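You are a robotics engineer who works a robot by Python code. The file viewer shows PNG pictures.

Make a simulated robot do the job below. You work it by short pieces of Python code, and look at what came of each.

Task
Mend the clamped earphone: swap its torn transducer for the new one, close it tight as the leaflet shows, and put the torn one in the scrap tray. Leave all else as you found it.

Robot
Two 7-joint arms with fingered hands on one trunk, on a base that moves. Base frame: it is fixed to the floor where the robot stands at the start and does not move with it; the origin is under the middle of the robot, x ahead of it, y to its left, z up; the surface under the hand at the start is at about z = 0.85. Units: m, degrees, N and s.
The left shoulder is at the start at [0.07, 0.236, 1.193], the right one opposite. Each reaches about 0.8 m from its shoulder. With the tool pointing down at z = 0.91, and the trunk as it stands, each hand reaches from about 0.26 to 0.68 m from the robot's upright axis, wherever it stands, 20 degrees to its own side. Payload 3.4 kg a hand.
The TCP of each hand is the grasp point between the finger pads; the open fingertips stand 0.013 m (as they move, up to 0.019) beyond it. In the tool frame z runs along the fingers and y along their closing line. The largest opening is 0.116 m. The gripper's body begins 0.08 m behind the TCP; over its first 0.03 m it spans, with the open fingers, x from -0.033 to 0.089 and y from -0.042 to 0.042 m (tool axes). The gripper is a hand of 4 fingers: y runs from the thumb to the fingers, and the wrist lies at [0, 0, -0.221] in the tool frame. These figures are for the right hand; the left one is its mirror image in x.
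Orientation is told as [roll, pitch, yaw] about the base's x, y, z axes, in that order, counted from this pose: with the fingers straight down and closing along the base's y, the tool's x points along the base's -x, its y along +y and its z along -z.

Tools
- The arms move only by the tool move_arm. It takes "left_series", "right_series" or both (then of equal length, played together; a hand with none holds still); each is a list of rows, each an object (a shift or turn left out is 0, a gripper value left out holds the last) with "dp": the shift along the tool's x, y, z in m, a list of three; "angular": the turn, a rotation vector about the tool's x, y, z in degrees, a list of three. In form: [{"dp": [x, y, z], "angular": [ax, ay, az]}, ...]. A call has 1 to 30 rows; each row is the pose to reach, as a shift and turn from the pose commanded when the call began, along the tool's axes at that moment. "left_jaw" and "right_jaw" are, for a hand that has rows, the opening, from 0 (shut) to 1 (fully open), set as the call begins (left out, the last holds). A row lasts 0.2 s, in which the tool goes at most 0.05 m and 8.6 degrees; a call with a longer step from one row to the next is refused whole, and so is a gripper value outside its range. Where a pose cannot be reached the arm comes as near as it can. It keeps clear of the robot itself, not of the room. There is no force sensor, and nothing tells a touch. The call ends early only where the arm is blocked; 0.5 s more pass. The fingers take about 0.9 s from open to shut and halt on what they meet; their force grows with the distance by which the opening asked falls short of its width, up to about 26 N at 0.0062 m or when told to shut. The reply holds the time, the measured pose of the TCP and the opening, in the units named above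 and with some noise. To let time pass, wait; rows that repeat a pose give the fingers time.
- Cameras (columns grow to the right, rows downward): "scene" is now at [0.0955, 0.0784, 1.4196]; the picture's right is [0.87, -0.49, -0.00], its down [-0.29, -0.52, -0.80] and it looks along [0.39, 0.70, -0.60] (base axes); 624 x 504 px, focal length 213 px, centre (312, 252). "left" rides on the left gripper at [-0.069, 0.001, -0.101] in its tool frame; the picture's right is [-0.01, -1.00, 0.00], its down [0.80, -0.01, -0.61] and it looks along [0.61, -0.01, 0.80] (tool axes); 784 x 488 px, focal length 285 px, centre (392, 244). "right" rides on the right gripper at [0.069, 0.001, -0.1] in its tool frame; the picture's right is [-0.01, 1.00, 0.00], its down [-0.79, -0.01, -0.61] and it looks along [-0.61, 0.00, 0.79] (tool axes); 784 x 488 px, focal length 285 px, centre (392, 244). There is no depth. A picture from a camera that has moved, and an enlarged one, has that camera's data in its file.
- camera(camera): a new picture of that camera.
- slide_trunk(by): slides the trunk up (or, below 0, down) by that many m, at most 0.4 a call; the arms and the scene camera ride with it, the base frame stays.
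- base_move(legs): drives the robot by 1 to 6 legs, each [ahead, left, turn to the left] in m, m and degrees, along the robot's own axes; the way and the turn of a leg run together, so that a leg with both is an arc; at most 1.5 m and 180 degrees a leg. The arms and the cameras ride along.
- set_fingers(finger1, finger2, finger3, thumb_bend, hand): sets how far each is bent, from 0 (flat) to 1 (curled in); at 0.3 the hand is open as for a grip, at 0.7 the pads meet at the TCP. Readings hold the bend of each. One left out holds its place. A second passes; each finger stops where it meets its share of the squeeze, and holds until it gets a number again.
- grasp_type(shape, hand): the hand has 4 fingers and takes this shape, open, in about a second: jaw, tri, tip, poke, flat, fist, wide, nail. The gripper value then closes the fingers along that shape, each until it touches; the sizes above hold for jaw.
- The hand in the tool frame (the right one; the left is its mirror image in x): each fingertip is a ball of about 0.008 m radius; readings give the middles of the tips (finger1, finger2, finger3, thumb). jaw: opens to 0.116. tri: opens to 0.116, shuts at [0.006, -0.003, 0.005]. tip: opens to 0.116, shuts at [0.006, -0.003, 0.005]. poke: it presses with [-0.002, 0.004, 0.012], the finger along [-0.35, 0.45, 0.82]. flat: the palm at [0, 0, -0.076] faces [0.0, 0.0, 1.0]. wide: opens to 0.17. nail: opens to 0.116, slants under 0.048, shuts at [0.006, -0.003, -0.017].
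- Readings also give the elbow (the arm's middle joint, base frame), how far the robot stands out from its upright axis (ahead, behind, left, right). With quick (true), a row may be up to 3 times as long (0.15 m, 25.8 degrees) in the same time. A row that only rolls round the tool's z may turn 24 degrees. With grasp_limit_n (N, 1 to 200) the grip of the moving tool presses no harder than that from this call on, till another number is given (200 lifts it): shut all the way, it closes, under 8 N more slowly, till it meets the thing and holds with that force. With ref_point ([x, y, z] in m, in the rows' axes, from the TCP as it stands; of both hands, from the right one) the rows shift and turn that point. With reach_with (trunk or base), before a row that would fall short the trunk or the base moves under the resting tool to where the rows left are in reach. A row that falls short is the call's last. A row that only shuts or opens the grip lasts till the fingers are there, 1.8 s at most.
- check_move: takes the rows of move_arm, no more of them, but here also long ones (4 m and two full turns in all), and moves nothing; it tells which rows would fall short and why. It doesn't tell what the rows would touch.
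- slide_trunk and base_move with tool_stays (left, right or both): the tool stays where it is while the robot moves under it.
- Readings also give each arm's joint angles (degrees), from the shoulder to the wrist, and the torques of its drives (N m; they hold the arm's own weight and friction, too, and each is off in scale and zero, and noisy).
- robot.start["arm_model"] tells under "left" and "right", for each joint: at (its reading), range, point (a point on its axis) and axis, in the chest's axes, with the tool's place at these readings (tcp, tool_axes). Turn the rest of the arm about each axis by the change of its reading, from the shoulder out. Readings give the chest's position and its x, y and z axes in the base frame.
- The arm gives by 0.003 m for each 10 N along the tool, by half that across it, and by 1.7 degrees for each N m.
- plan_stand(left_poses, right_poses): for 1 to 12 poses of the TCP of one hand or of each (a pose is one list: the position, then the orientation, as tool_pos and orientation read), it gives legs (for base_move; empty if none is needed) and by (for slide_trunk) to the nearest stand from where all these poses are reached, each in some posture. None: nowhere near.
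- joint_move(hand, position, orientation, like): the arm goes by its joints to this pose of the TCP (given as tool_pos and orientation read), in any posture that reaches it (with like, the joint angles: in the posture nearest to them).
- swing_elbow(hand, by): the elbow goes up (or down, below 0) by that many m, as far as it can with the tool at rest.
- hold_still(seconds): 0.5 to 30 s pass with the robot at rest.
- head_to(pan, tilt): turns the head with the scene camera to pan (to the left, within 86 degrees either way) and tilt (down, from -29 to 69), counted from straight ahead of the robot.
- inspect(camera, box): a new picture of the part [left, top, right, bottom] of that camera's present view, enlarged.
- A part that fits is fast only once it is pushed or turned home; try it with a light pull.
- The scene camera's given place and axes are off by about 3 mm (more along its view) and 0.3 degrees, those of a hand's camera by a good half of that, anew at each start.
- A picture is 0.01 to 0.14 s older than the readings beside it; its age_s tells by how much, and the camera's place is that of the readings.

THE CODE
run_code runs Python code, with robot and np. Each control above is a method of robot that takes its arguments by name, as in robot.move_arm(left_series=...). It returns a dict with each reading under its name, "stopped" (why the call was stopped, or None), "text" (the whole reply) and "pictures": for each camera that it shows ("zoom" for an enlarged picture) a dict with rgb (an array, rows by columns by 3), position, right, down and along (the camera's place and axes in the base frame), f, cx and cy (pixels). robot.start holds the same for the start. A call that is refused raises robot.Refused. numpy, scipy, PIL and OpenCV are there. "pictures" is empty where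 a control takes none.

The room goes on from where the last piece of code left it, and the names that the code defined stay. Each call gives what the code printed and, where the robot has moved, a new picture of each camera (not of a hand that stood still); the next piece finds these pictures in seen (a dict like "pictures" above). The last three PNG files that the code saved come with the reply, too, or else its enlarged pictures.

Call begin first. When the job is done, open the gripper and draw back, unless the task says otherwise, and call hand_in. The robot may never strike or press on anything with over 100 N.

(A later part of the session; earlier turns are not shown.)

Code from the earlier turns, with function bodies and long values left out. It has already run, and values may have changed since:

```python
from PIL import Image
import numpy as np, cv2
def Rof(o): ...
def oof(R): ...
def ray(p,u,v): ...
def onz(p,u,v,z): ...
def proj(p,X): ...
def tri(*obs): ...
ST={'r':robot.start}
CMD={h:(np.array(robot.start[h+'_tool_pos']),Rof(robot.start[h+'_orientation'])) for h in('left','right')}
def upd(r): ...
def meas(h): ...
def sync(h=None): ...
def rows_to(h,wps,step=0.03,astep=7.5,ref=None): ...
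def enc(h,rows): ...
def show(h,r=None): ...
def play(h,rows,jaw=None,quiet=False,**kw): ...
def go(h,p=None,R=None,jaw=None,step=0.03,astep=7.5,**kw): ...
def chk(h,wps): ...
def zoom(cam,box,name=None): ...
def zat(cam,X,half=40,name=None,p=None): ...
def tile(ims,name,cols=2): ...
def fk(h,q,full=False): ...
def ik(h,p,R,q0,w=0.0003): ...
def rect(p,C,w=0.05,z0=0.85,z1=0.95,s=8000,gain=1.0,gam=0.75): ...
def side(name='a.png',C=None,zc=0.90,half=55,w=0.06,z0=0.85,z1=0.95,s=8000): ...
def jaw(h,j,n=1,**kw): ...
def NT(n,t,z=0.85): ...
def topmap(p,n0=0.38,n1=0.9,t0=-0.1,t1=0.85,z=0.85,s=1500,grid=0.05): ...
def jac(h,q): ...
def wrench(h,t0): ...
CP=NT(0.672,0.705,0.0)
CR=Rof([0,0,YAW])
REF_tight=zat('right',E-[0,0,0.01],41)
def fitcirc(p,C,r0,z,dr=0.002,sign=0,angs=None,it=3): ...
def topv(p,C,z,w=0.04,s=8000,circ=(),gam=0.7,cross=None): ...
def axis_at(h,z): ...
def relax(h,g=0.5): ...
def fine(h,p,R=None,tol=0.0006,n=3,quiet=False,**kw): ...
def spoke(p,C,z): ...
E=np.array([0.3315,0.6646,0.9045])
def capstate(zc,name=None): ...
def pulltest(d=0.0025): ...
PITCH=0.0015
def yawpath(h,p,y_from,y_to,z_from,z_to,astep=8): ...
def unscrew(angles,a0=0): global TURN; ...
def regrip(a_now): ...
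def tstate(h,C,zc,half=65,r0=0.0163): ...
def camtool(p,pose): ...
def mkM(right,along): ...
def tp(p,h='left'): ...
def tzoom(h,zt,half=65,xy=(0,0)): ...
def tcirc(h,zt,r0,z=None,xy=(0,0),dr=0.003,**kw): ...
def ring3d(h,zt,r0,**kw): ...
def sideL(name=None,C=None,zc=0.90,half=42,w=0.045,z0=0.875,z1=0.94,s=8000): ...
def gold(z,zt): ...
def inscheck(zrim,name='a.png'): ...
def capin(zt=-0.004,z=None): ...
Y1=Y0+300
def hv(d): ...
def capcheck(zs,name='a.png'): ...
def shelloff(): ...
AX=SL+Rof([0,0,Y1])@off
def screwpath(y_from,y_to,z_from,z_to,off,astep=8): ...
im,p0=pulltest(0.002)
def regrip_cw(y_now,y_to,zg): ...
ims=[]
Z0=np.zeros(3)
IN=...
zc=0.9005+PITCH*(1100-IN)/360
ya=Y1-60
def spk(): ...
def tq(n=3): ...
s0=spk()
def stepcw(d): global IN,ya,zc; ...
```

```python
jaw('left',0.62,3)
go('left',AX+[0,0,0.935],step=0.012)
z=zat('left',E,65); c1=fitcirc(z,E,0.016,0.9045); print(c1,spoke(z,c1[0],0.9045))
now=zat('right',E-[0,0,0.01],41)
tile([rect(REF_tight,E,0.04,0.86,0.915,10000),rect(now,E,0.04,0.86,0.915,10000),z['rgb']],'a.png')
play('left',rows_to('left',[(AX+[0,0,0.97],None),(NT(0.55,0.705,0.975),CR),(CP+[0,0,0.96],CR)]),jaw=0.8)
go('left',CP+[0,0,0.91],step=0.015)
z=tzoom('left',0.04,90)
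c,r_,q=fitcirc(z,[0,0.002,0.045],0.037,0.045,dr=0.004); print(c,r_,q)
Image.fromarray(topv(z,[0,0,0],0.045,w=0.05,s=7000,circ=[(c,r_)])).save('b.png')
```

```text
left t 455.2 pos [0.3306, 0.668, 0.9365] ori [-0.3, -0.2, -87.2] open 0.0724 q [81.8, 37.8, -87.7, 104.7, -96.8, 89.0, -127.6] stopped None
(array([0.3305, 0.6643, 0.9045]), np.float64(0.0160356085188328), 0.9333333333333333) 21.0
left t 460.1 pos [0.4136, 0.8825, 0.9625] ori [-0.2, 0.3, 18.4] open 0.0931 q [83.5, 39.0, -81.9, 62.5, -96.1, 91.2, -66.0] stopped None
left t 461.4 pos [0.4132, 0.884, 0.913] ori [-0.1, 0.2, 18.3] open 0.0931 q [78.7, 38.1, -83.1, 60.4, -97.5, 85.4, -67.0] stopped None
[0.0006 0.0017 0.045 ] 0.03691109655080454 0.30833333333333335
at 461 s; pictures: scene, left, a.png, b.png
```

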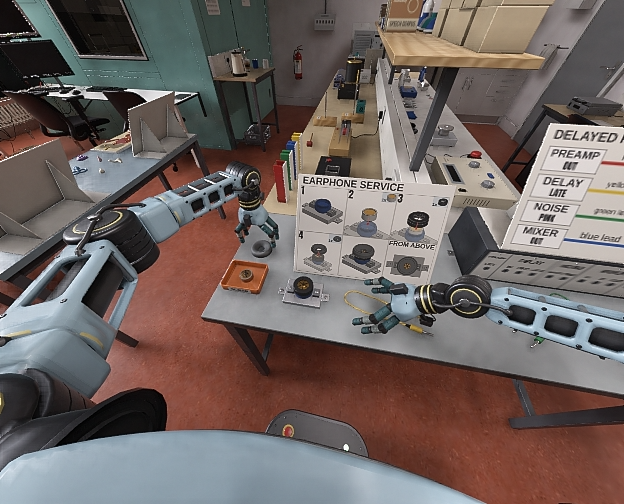

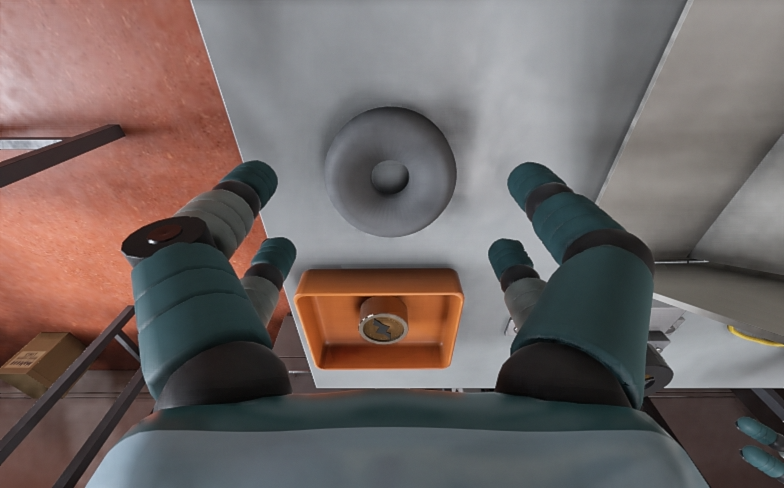

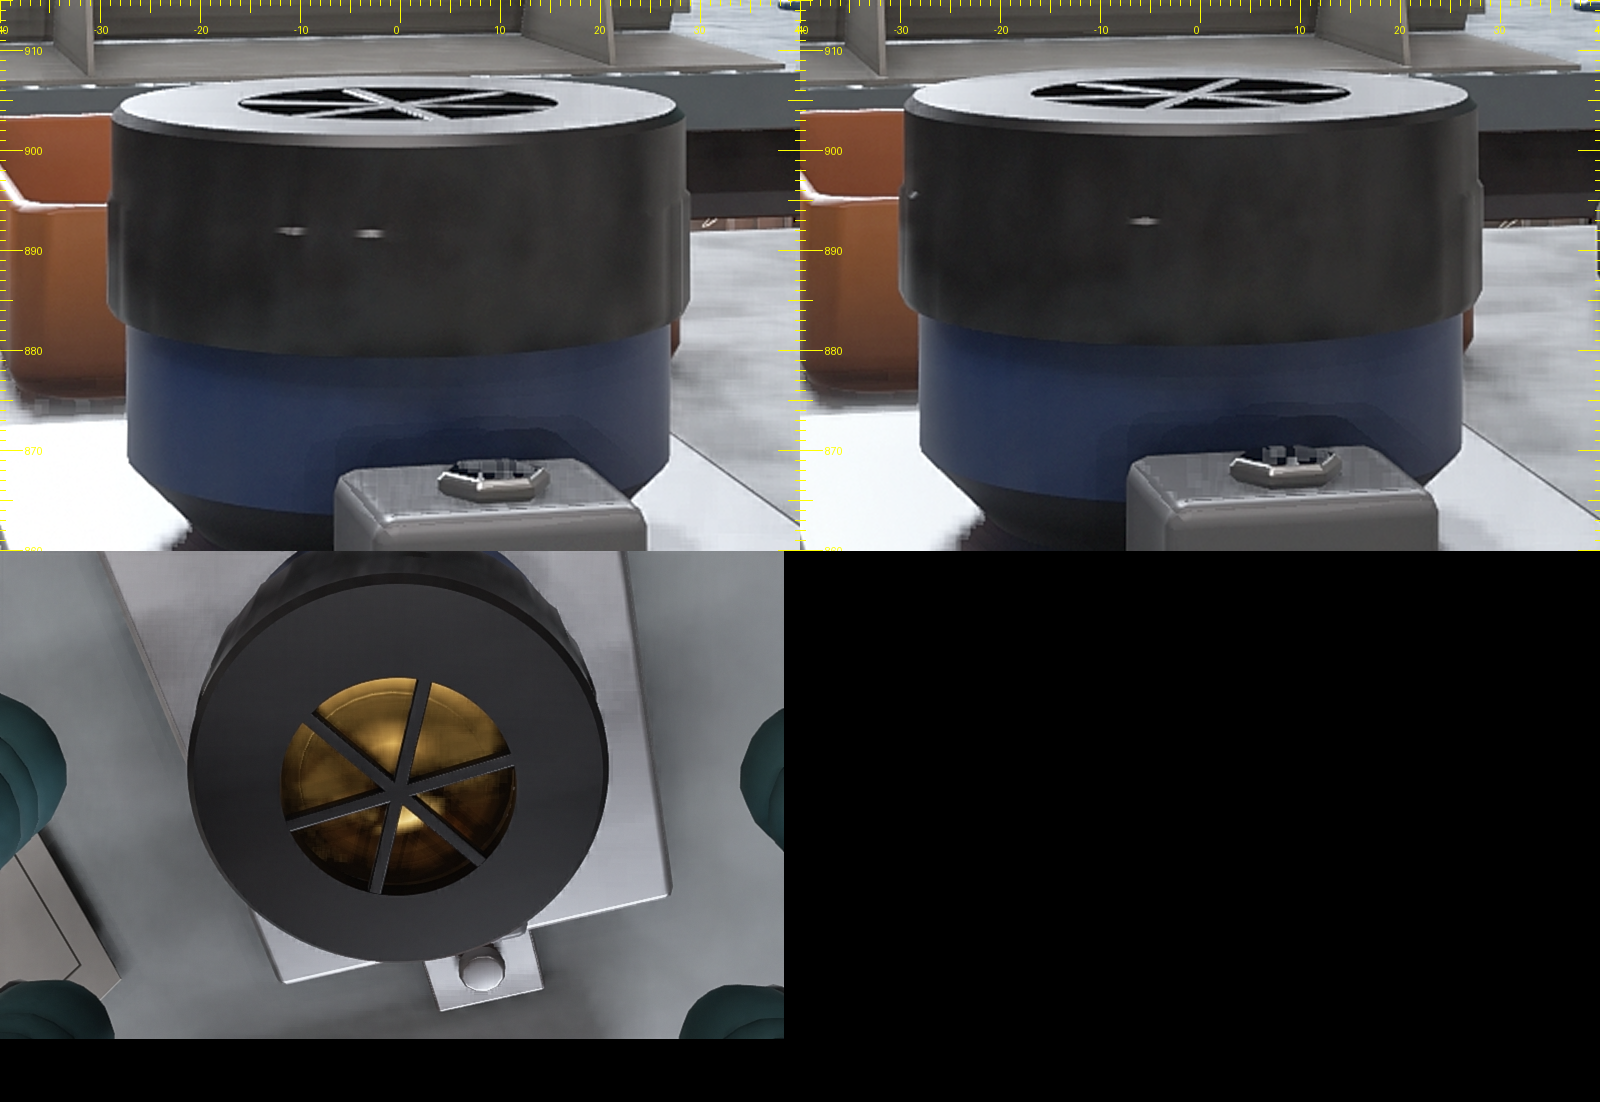

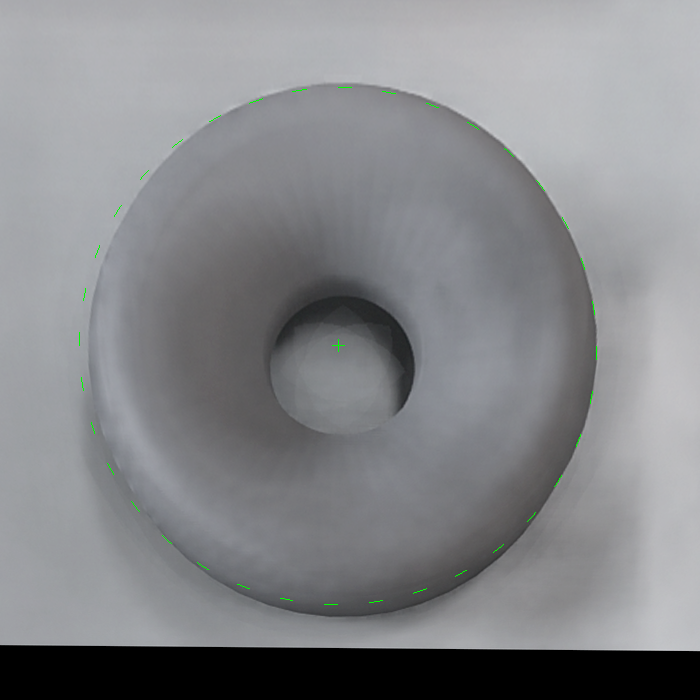

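```python
CG=CP+CR@np.array([0,0.001,0]); CG[2]=0.8655
go('left',CG+[0,0,0.01],step=0.012,quiet=True); go('left',CG,step=0.005)
za=robot.camera(camera='left')['pictures']['left']
r=jaw('left',0.0,3,grasp_limit_n=22); show('left'); print(r['left_fingertips'])
go('left',CG+[0,0,0.02],step=0.006,quiet=True)
zb=robot.camera(camera='left')['pictures']['left']
tile([za,zb],'a.png')
```

```text
left t 464.2 pos [0.4134, 0.8853, 0.8675] ori [-0.1, 0.1, 18.3] open 0.0931 q [74.7, 36.2, -84.1, 57.0, -98.6, 80.5, -68.2] stopped None
left t 466.2 pos [0.4134, 0.8852, 0.8674] ori [-0.1, 0.1, 18.3] open 0.055 q [74.7, 36.2, -84.1, 57.0, -98.6, 80.5, -68.2] stopped None
[[-0.019, 0.0371, 0.0052], [0.0188, 0.0382, 0.0054], [0.0192, -0.036, 0.0055], [-0.0193, -0.0342, 0.0047]]
at 467 s; pictures: scene, left, a.png
```

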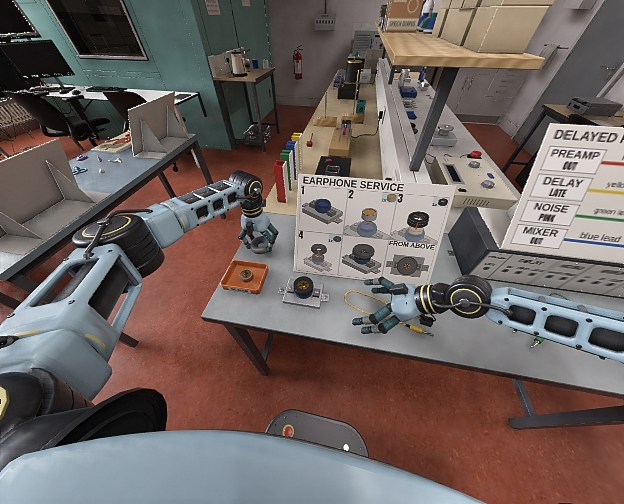

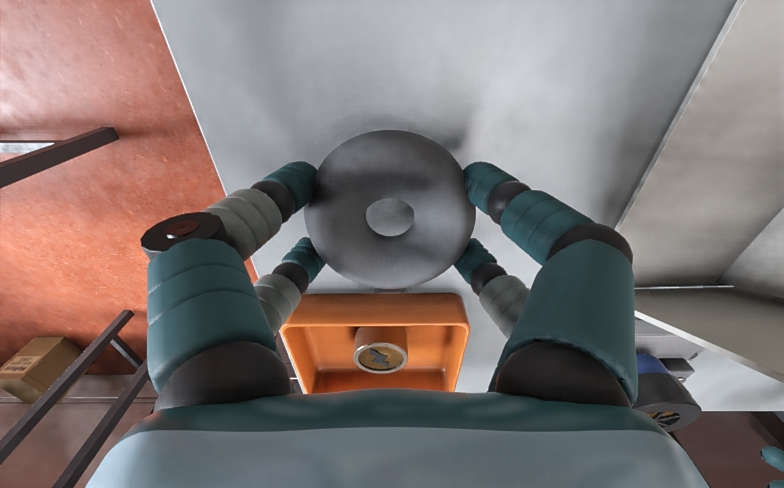

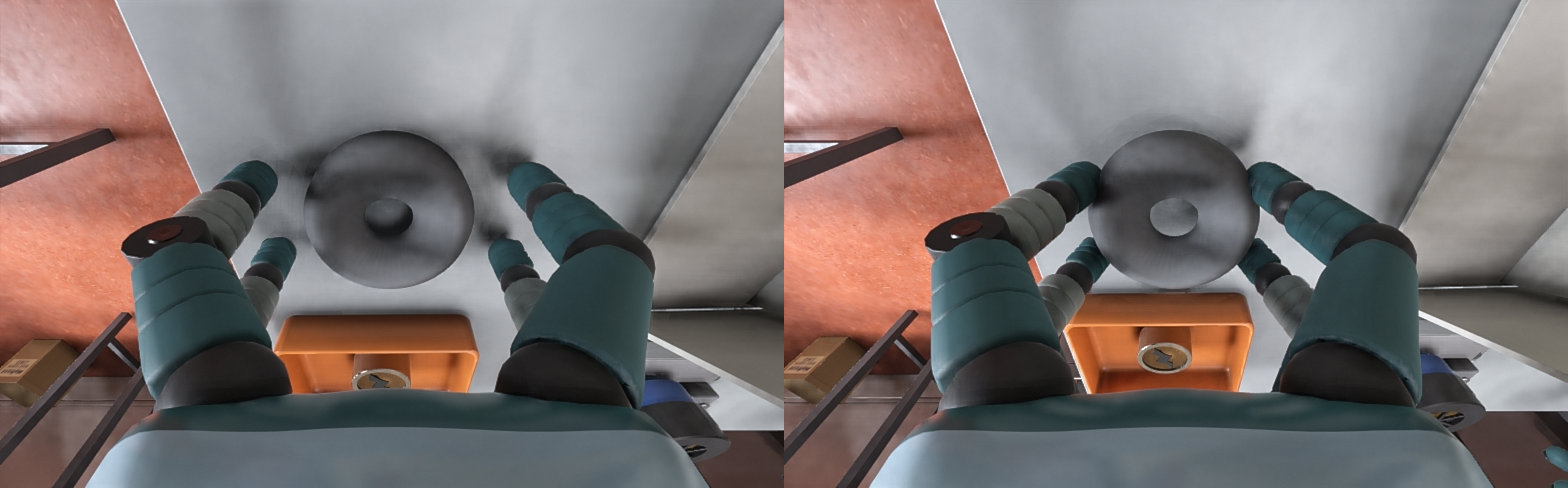

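```python
coff=np.array([0,0.0011,0])
SC=AX-CR@coff; SC[2]=0
play('left',rows_to('left',[(CG*[1,1,0]+[0,0,0.96],CR),(NT(0.55,0.70,0.97),CR),(SC+[0,0,0.96],CR)],step=0.02))
go('left',SC+[0,0,0.926],step=0.008)
def cushcheck(name='a.png'):
    z=tzoom('left',0.012,100); zs=CMD['left'][0][2]
    tile([topv(z,[0,0,0],zs-0.9045,w=0.05,s=7000,circ=[([0,0.0011],0.016),([0,0.0011],0.0285)]),side(None,w=0.045,z0=0.875,z1=0.94,half=45,s=10000),zat('scene',E,20)['rgb']],name)
cushcheck()
```

```text
left t 472.1 pos [0.3321, 0.6616, 0.9592] ori [-0.1, 0.1, 18.3] open 0.055 q [78.7, 36.6, -81.8, 105.0, -98.4, 93.5, -21.6] stopped None
left t 473.7 pos [0.3324, 0.6634, 0.925] ori [-0.1, 0.2, 18.3] open 0.0549 q [75.7, 36.7, -84.0, 103.9, -101.8, 90.0, -22.4] stopped None
at 474 s; pictures: scene, left, a.png
```

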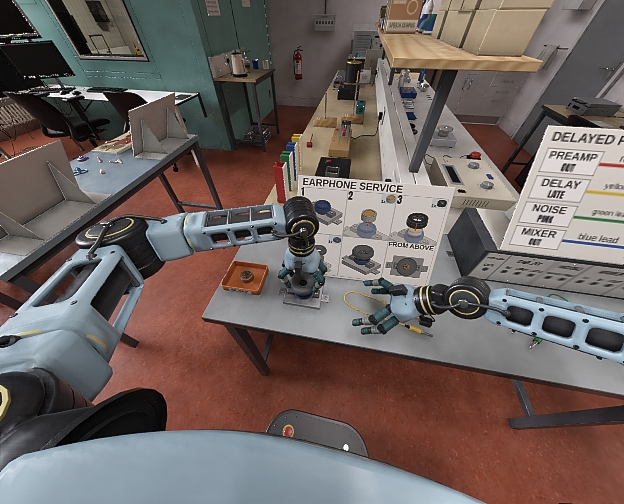

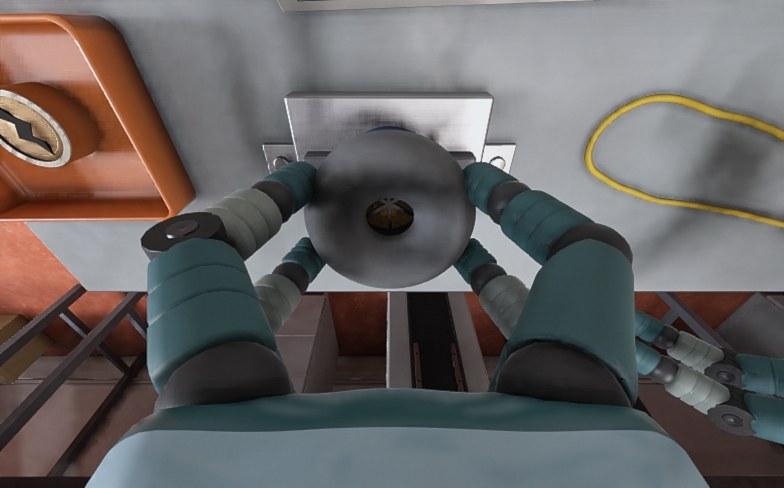

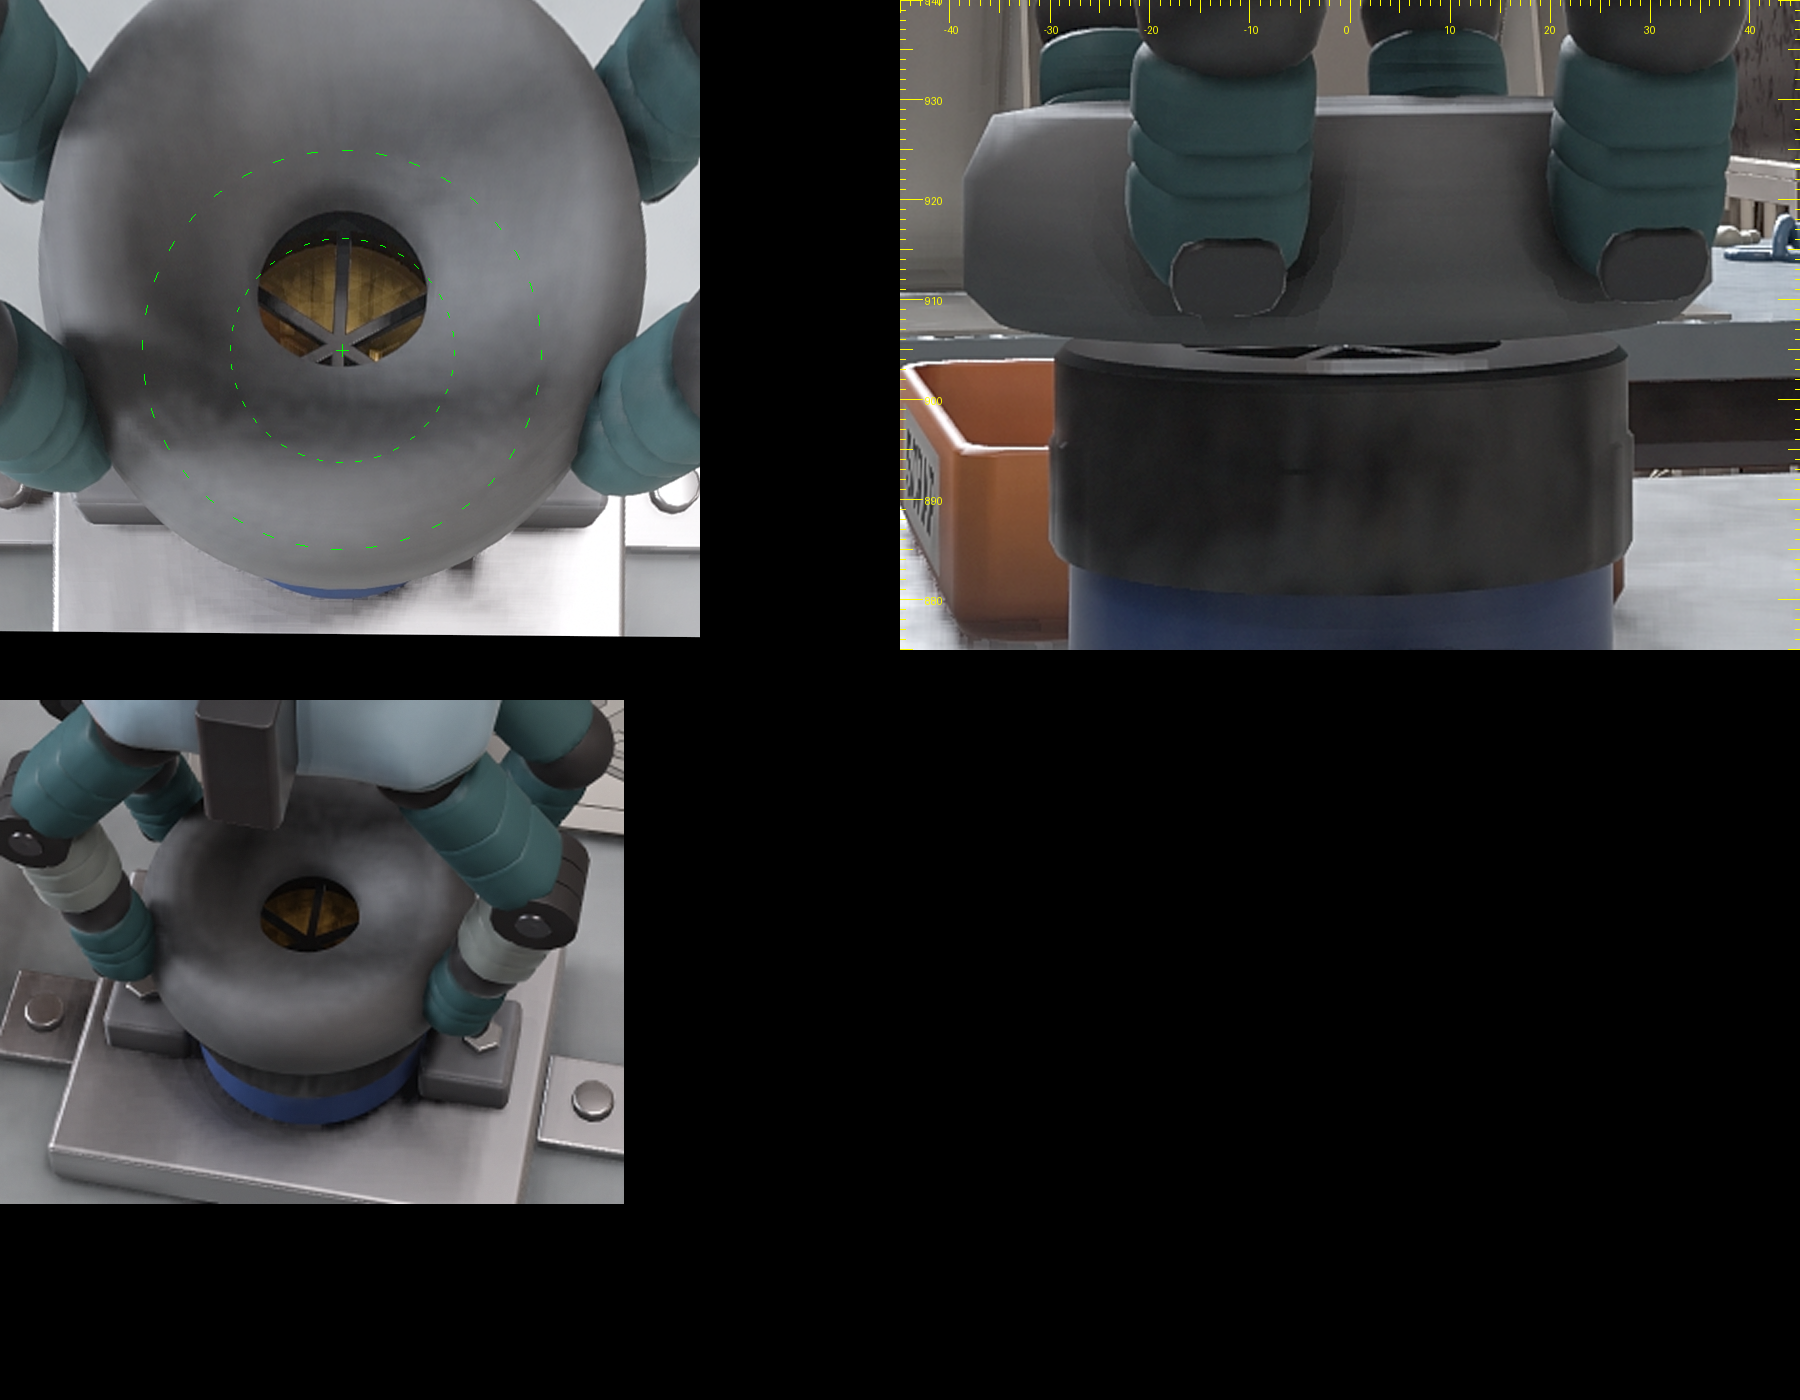

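```python
t0=np.array(ST['r']['left_joint torques']); ims=[]
for zz in (0.923,0.920,0.918,0.9165,0.915,0.9135,0.912,0.9105,0.909):
    r=go('left',SC+[0,0,zz],quiet=True); w=wrench('left',t0); print(zz,r['left_tool_pos'],r['left_orientation'],r['left_opening'],w.round(1))
    if zz in (0.918,0.915,0.912): ims.append(side(None,w=0.045,z0=0.875,z1=0.935,half=45,s=8000))
    if w[2]<-16 or r['stopped']: break
ims.append(side(None,w=0.045,z0=0.875,z1=0.935,half=45,s=8000))
tile(ims,'a.png')
```

```text
0.923 [0.3319, 0.6647, 0.9236] [-0.1, 0.1, 18.3] 0.0549 [-1.3  0.6  0.4 -0.1 -0.2  0. ]
0.92 [0.3325, 0.6639, 0.9203] [-0.1, 0.1, 18.3] 0.0549 [ 1.6 -0.7 -0.1  0.2  0.5 -0. ]
0.918 [0.3317, 0.6632, 0.9193] [-0.1, 0.0, 18.3] 0.0549 [-1.5  0.1 -1.7  0.1 -0.1 -0. ]
0.9165 [0.3315, 0.6632, 0.9189] [0.0, -0.2, 18.3] 0.0549 [-0.9  0.1 -4.9  0.1  0.  -0. ]
0.915 [0.3317, 0.6635, 0.9181] [0.0, -0.4, 18.3] 0.0549 [-2.6  1.2 -8.5 -0.4 -0.3  0. ]
0.9135 [0.3318, 0.6634, 0.9177] [0.2, -0.5, 18.4] 0.0549 [  2.2  -2.  -10.6   0.2   0.7  -0. ]
0.912 [0.331, 0.663, 0.9192] [0.3, -0.6, 18.4] 0.0549 [  2.4  -2.5 -13.1  -0.    0.5  -0. ]
0.9105 [0.3308, 0.663, 0.9188] [0.3, -0.8, 18.4] 0.0546 [  0.5  -0.7 -15.7  -0.2   0.3  -0. ]
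0.909 [0.3304, 0.663, 0.9171] [0.3, -0.9, 18.4] 0.0546 [  0.9  -0.5 -18.2  -0.3   0.4  -0.1]
at 481 s; pictures: scene, left, a.png
```

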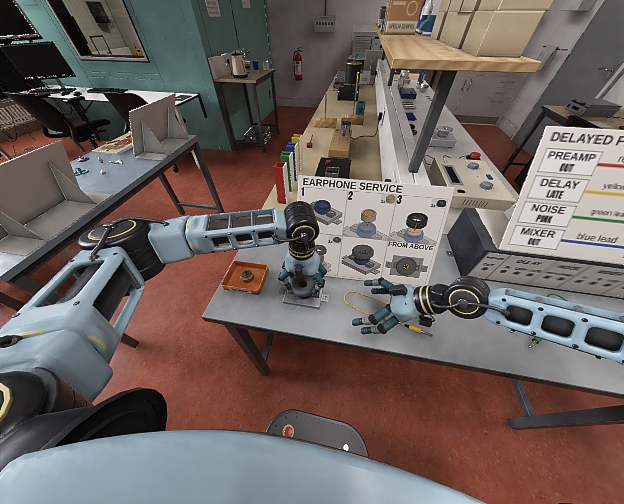

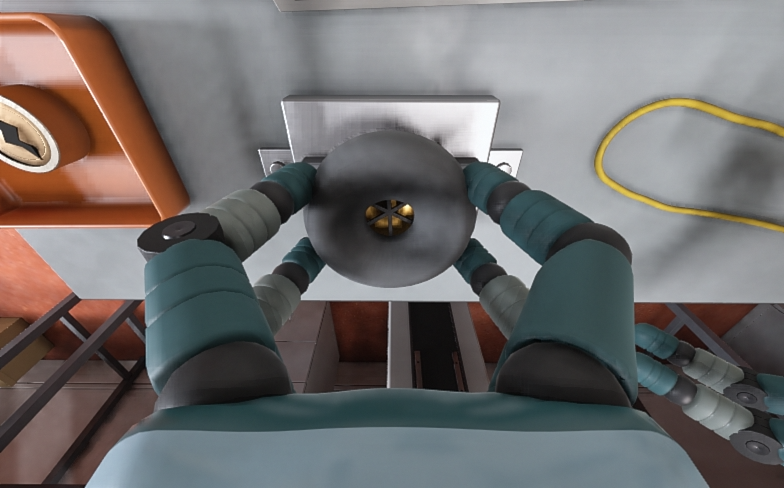

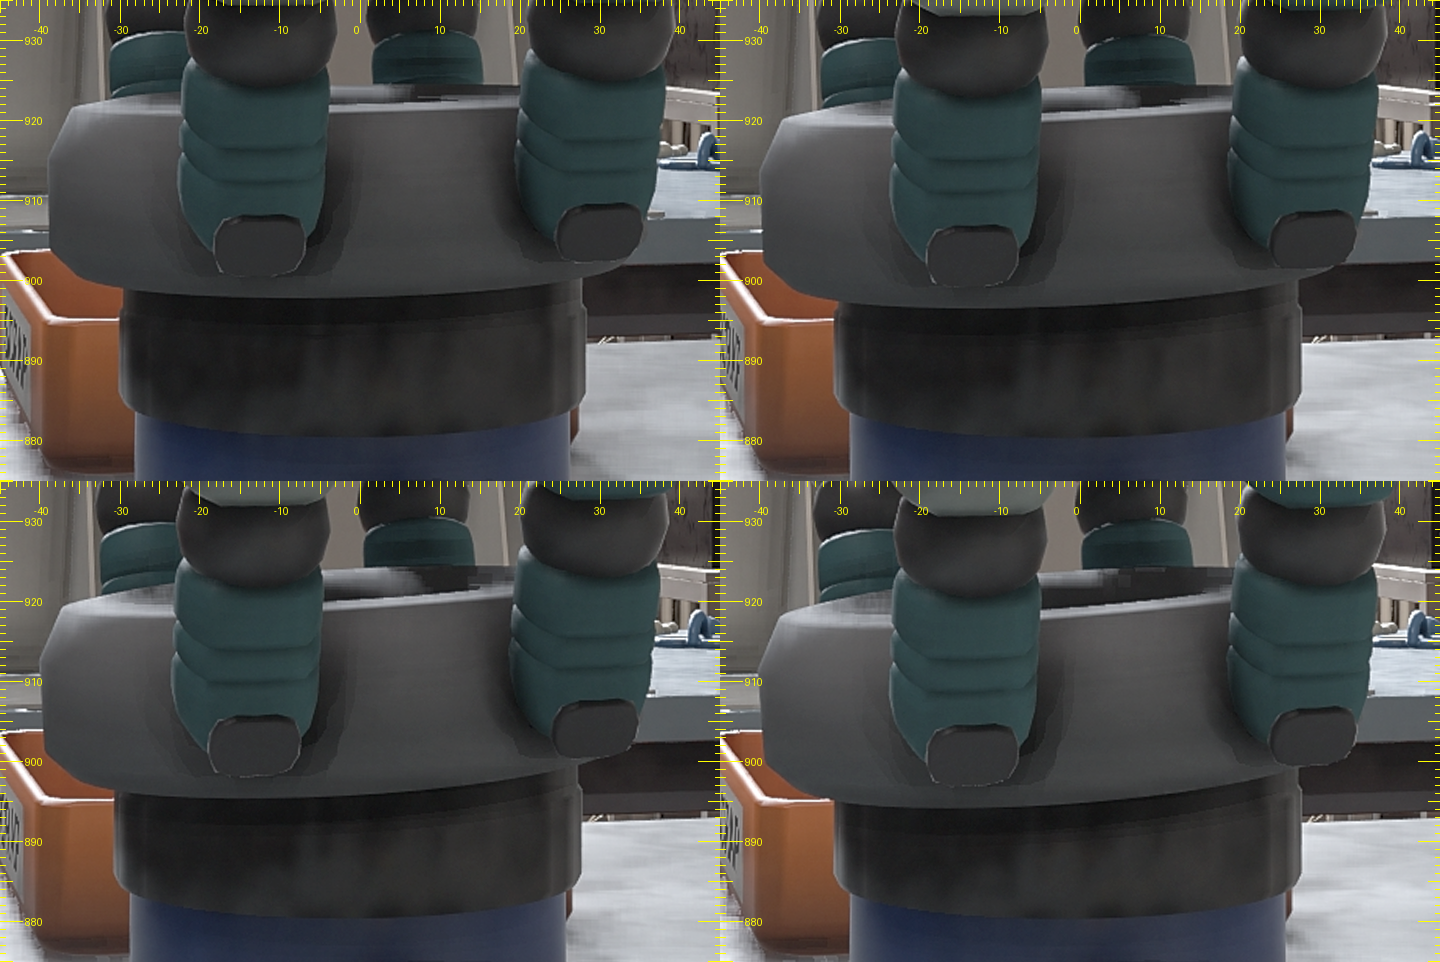

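```python
ims=[]
for zz in (0.914,0.919,0.926):
    r=go('left',SC+[0,0,zz],quiet=True); w=wrench('left',t0); print(zz,r['left_tool_pos'],r['left_orientation'],r['left_opening'],w.round(1))
    ims.append(side(None,w=0.045,z0=0.875,z1=0.935,half=45,s=8000))
ims.append(tzoom('left',0.0,100)['rgb'])
tile(ims,'a.png'); print(r['left_fingertips'])
```

```text
0.914 [0.3307, 0.6645, 0.918] [0.1, -0.4, 18.3] 0.0547 [-2.3  1.4 -6.7 -0.9 -0.  -0. ]
0.919 [0.3309, 0.6621, 0.921] [-0.1, 0.0, 18.3] 0.0547 [-2.2  0.5  0.9 -0.4 -0.2 -0.1]
0.926 [0.331, 0.6641, 0.9257] [-0.1, 0.1, 18.3] 0.0548 [-0.2 -0.   0.8  0.1  0.1 -0. ]
[[-0.0188, 0.0362, 0.0031], [0.019, 0.0372, 0.0048], [0.0189, -0.0362, 0.0044], [-0.0193, -0.0342, 0.0047]]
at 484 s; pictures: scene, left, a.png
```

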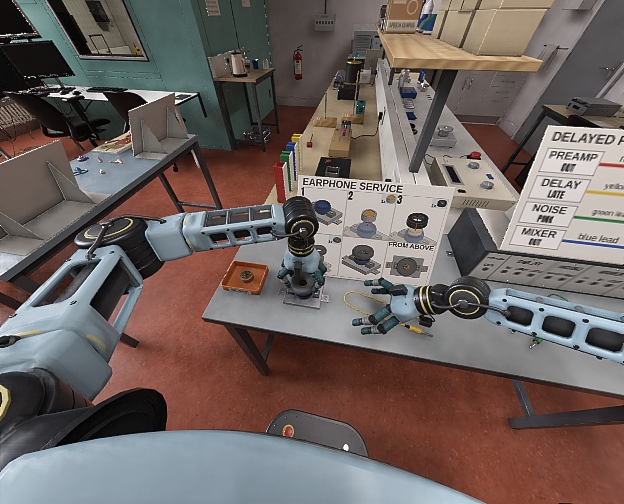

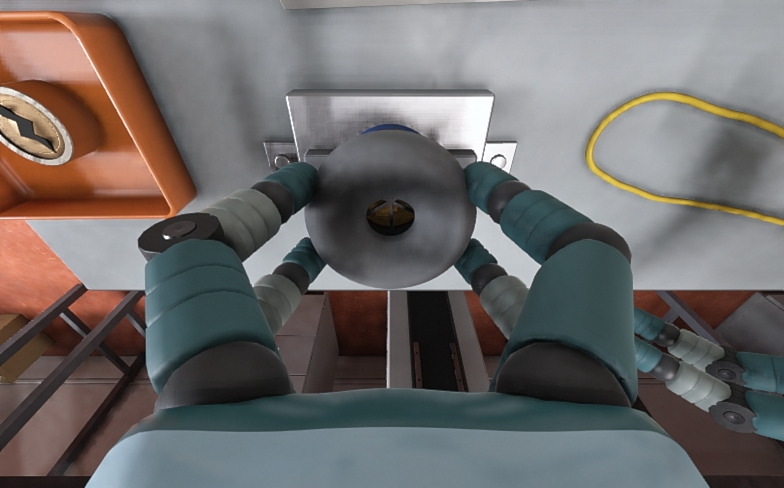

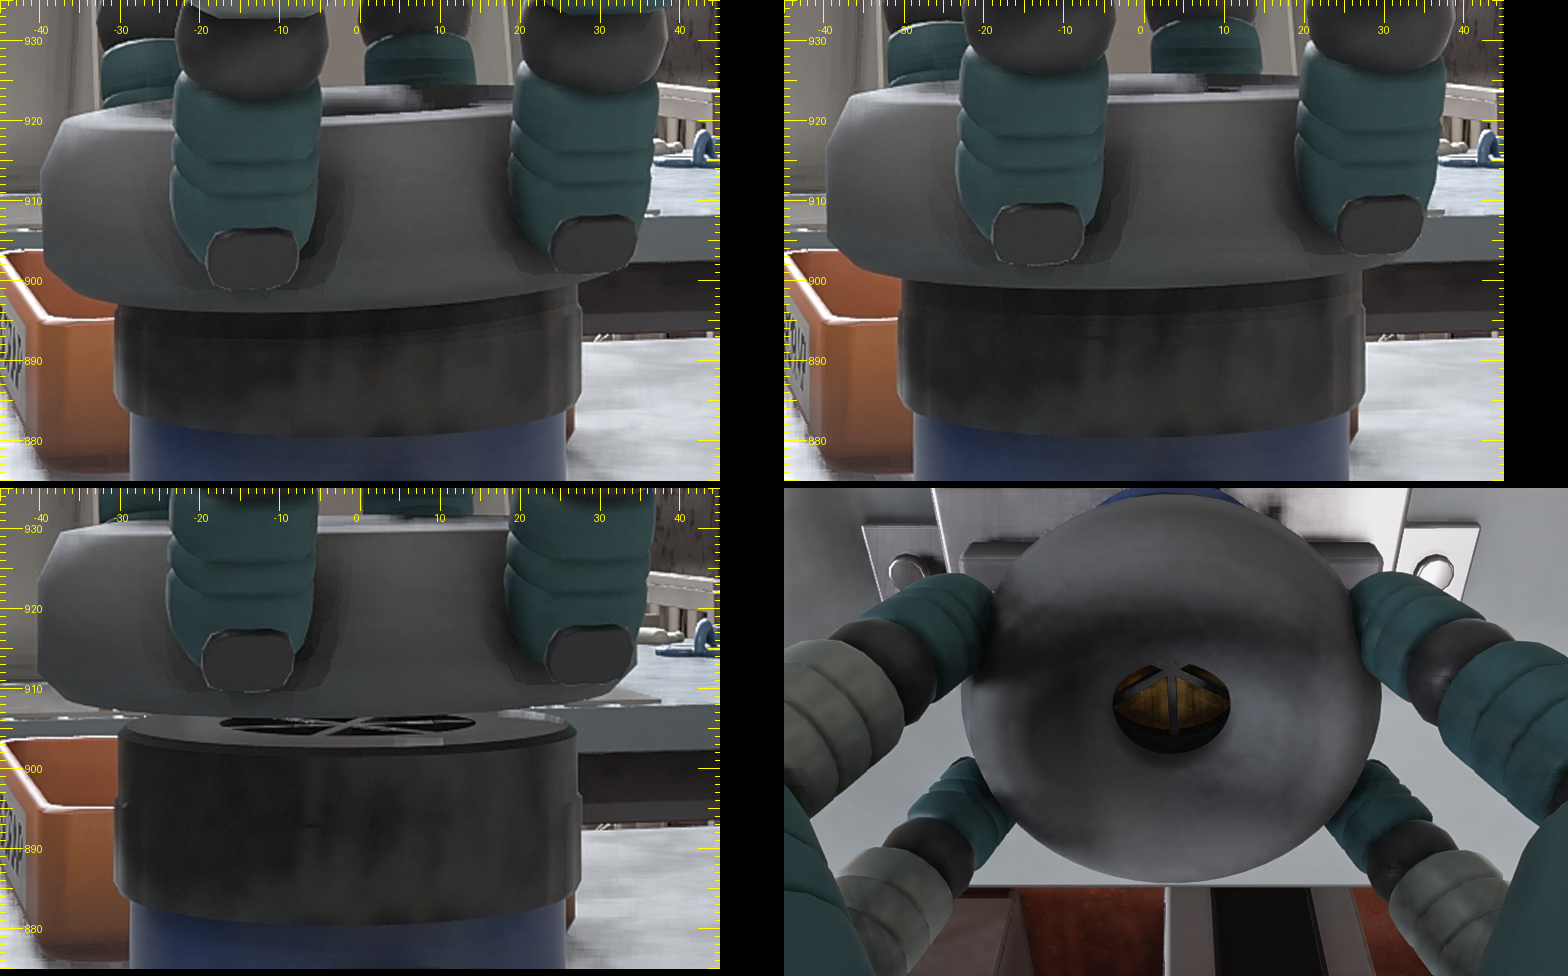

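```python
SC=SC+0.0011*hv(25)
go('left',SC+[0,0,0.9235],quiet=True)
t0=np.array(ST['r']['left_joint torques']); ims=[]
def hubhole():
    z=tzoom('left',0.008,30); return z['rgb']
hh=[]
for zz in (0.921,0.919,0.9175,0.916,0.9145):
    r=go('left',SC+[0,0,zz],quiet=True); w=wrench('left',t0); print(zz,r['left_tool_pos'],r['left_orientation'],r['left_opening'],w.round(1))
    ims.append(side(None,w=0.045,z0=0.875,z1=0.935,half=45,s=8000))
    if w[2]<-4.5 or r['stopped']: break
tile([ims[0]]+ims[-2:]+[hubhole()],'a.png')
```

```text
0.921 [0.332, 0.663, 0.9228] [0.0, 0.0, 18.3] 0.0548 [-0.1 -0.1 -3.1  0.2 -0.  -0. ]
0.919 [0.3323, 0.6632, 0.9226] [0.2, 0.0, 18.4] 0.0548 [ 3.9  0.2 -5.5  0.3  0.6 -0. ]
at 488 s; pictures: scene, left, a.png
```

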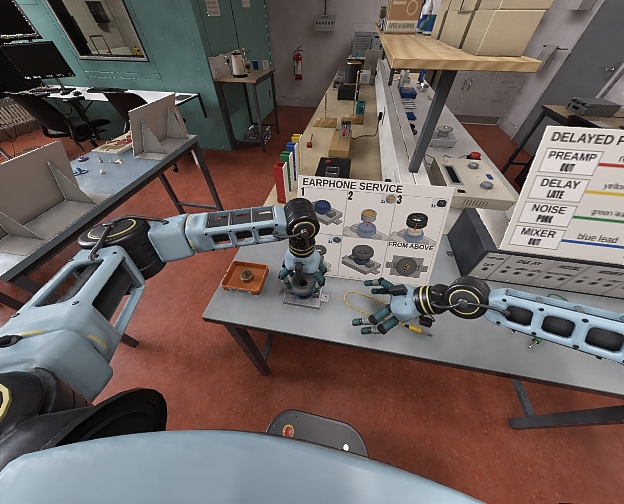

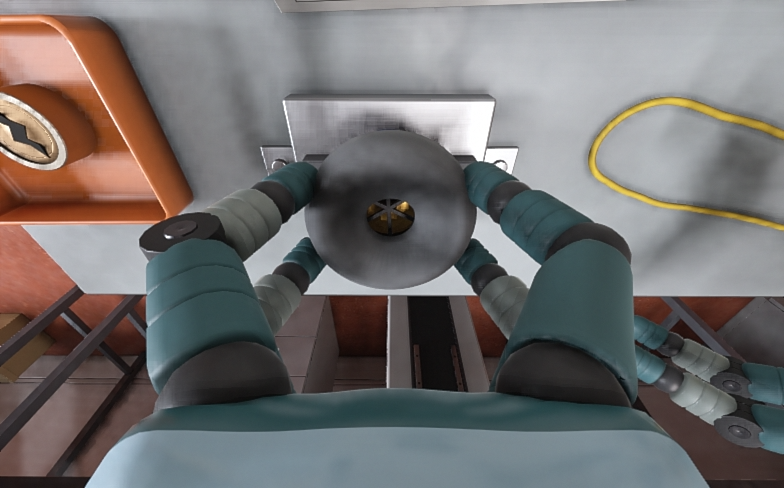

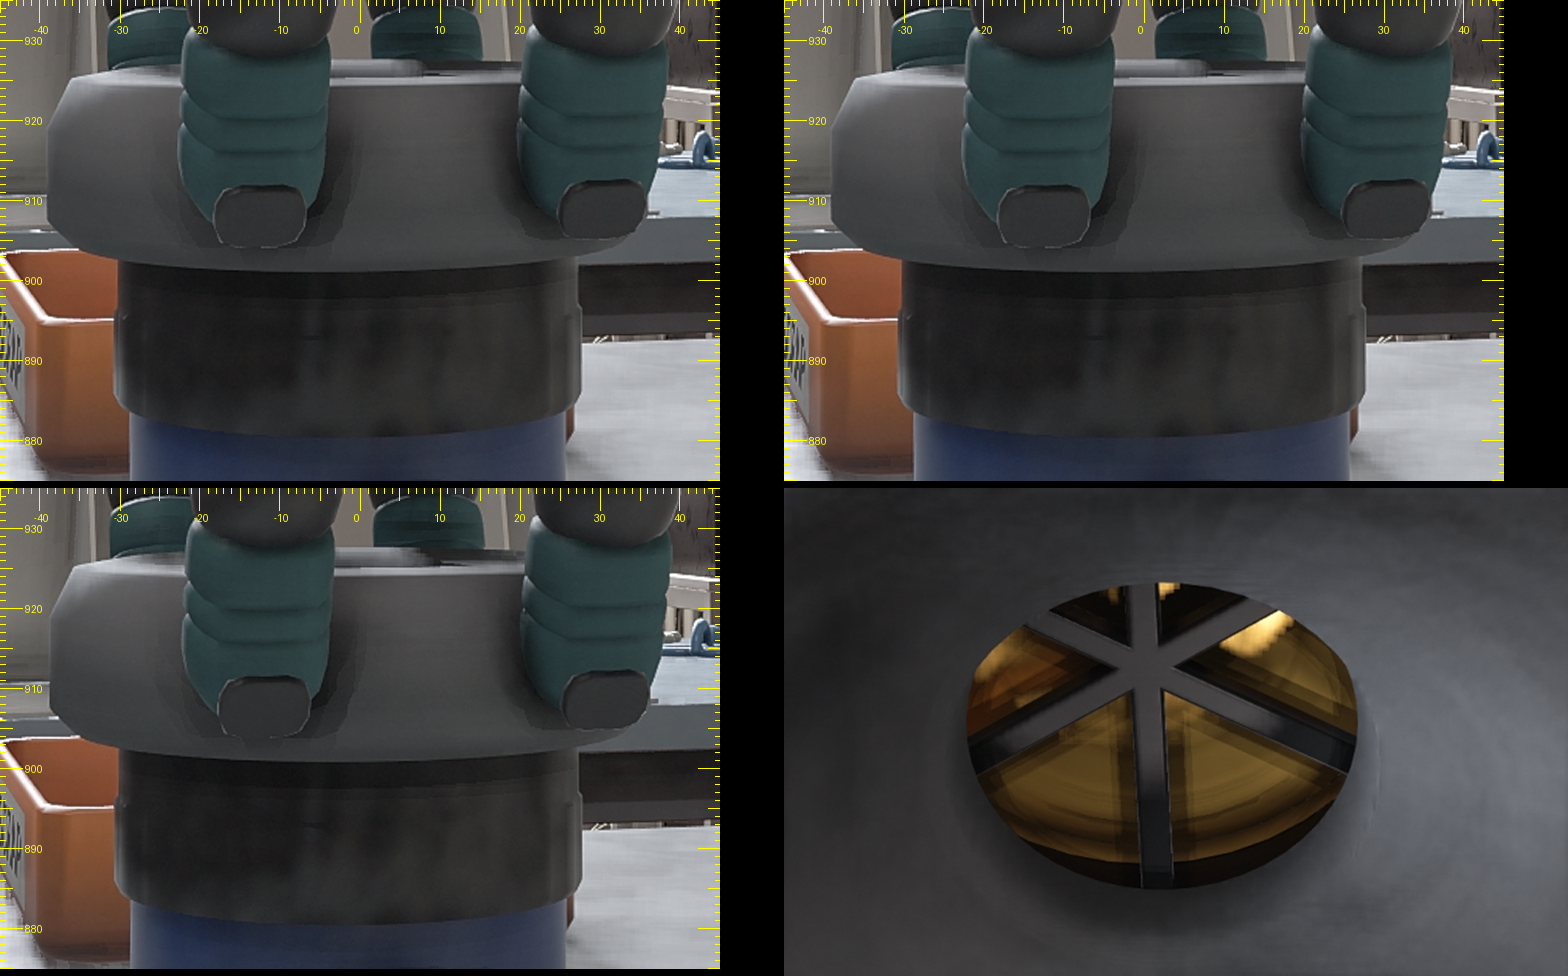

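```python
def hubpic(): return tzoom('left',0.008,30)['rgb']
ims=[]
go('left',SC+[0,0,0.9235],quiet=True)
SC=SC+CR@np.array([0,0.0009,0]); SC[2]=0
r=go('left',SC+[0,0,0.9235],quiet=True); print(r['left_tool_pos'],wrench('left',t0).round(1)); ims.append(hubpic())
for zz in (0.9215,0.9195,0.918,0.9165,0.915):
    r=go('left',SC+[0,0,zz],quiet=True); w=wrench('left',t0); print(zz,r['left_tool_pos'],r['left_orientation'],r['left_opening'],w.round(1))
    if w[2]<-4.5 or r['stopped']: break
tile(ims+[hubpic(),side(None,w=0.045,z0=0.875,z1=0.935,half=45,s=8000)],'a.png')
```

```text
[0.3332, 0.6634, 0.9249] [ 0.4  0.9 -0.  -0.1  0.1 -0. ]
0.9215 [0.3325, 0.6657, 0.9214] [-0.1, 0.2, 18.3] 0.055 [-2.3  1.5 -0.4 -0.4 -0.6  0. ]
0.9195 [0.3316, 0.6647, 0.9195] [-0.1, 0.2, 18.3] 0.055 [-1.4  1.6 -0.8 -0.3 -0.3  0. ]
0.918 [0.3315, 0.6648, 0.9192] [-0.4, 0.0, 18.3] 0.055 [-3.9  3.4 -3.6 -0.3 -0.5 -0. ]
0.9165 [0.3315, 0.6648, 0.919] [-0.4, 0.0, 18.3] 0.055 [-1.8  0.9 -6.4  0.1 -0.2 -0. ]
at 493 s; pictures: scene, a.png
```

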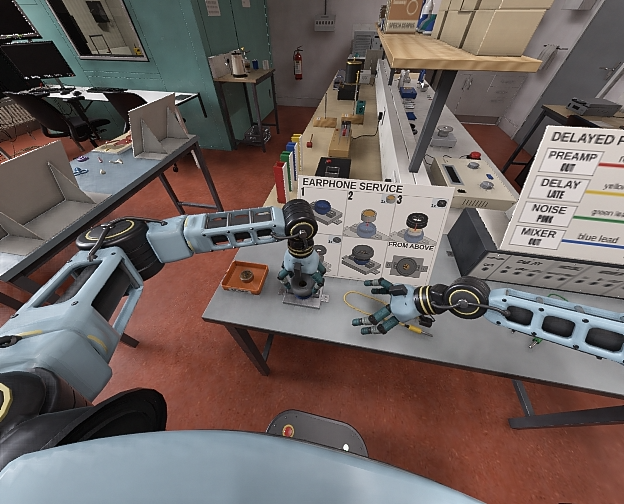

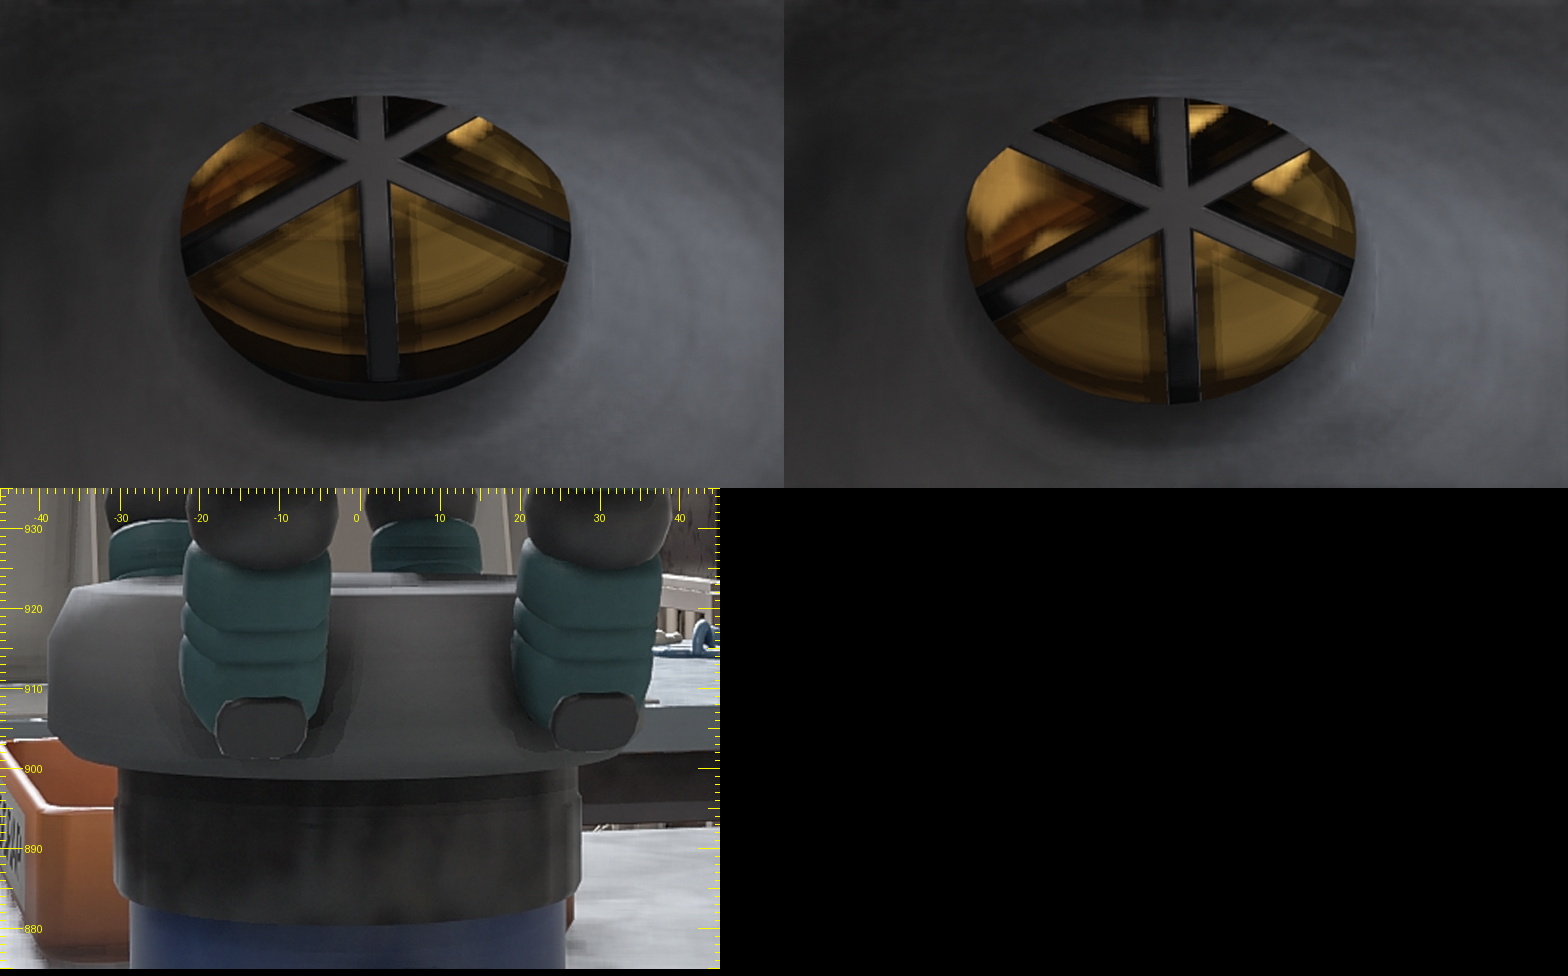

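```python
ims=[]
for k in range(1,6):
    P=SC+CR@np.array([0,-0.0004*k,0]); P[2]=0.9175
    r=go('left',P,quiet=True); w=wrench('left',t0); print(k,r['left_tool_pos'],r['left_orientation'],w.round(1))
    ims.append(cv2.resize(hubpic(),(392,244)))
    if w[2]>-1.5: break
tile(ims,'a.png',3); side('b.png',w=0.045,z0=0.875,z1=0.935,half=45,s=8000);
```

```text
1 [0.3319, 0.6648, 0.9191] [-0.4, 0.1, 18.3] [ 3.5 -0.5 -4.2  0.4  0.4 -0. ]
2 [0.3319, 0.6648, 0.9191] [-0.3, 0.1, 18.3] [ 2.6 -0.  -4.3  0.2  0.1  0. ]
3 [0.3319, 0.6647, 0.9191] [-0.3, 0.1, 18.3] [ 1.4 -0.6 -4.2  0.2  0.1  0. ]
4 [0.3324, 0.6636, 0.9165] [-0.3, 0.1, 18.3] [-0.1 -1.4 -0.4  0.3 -0.1  0. ]
at 496 s; pictures: scene, a.png, b.png
```

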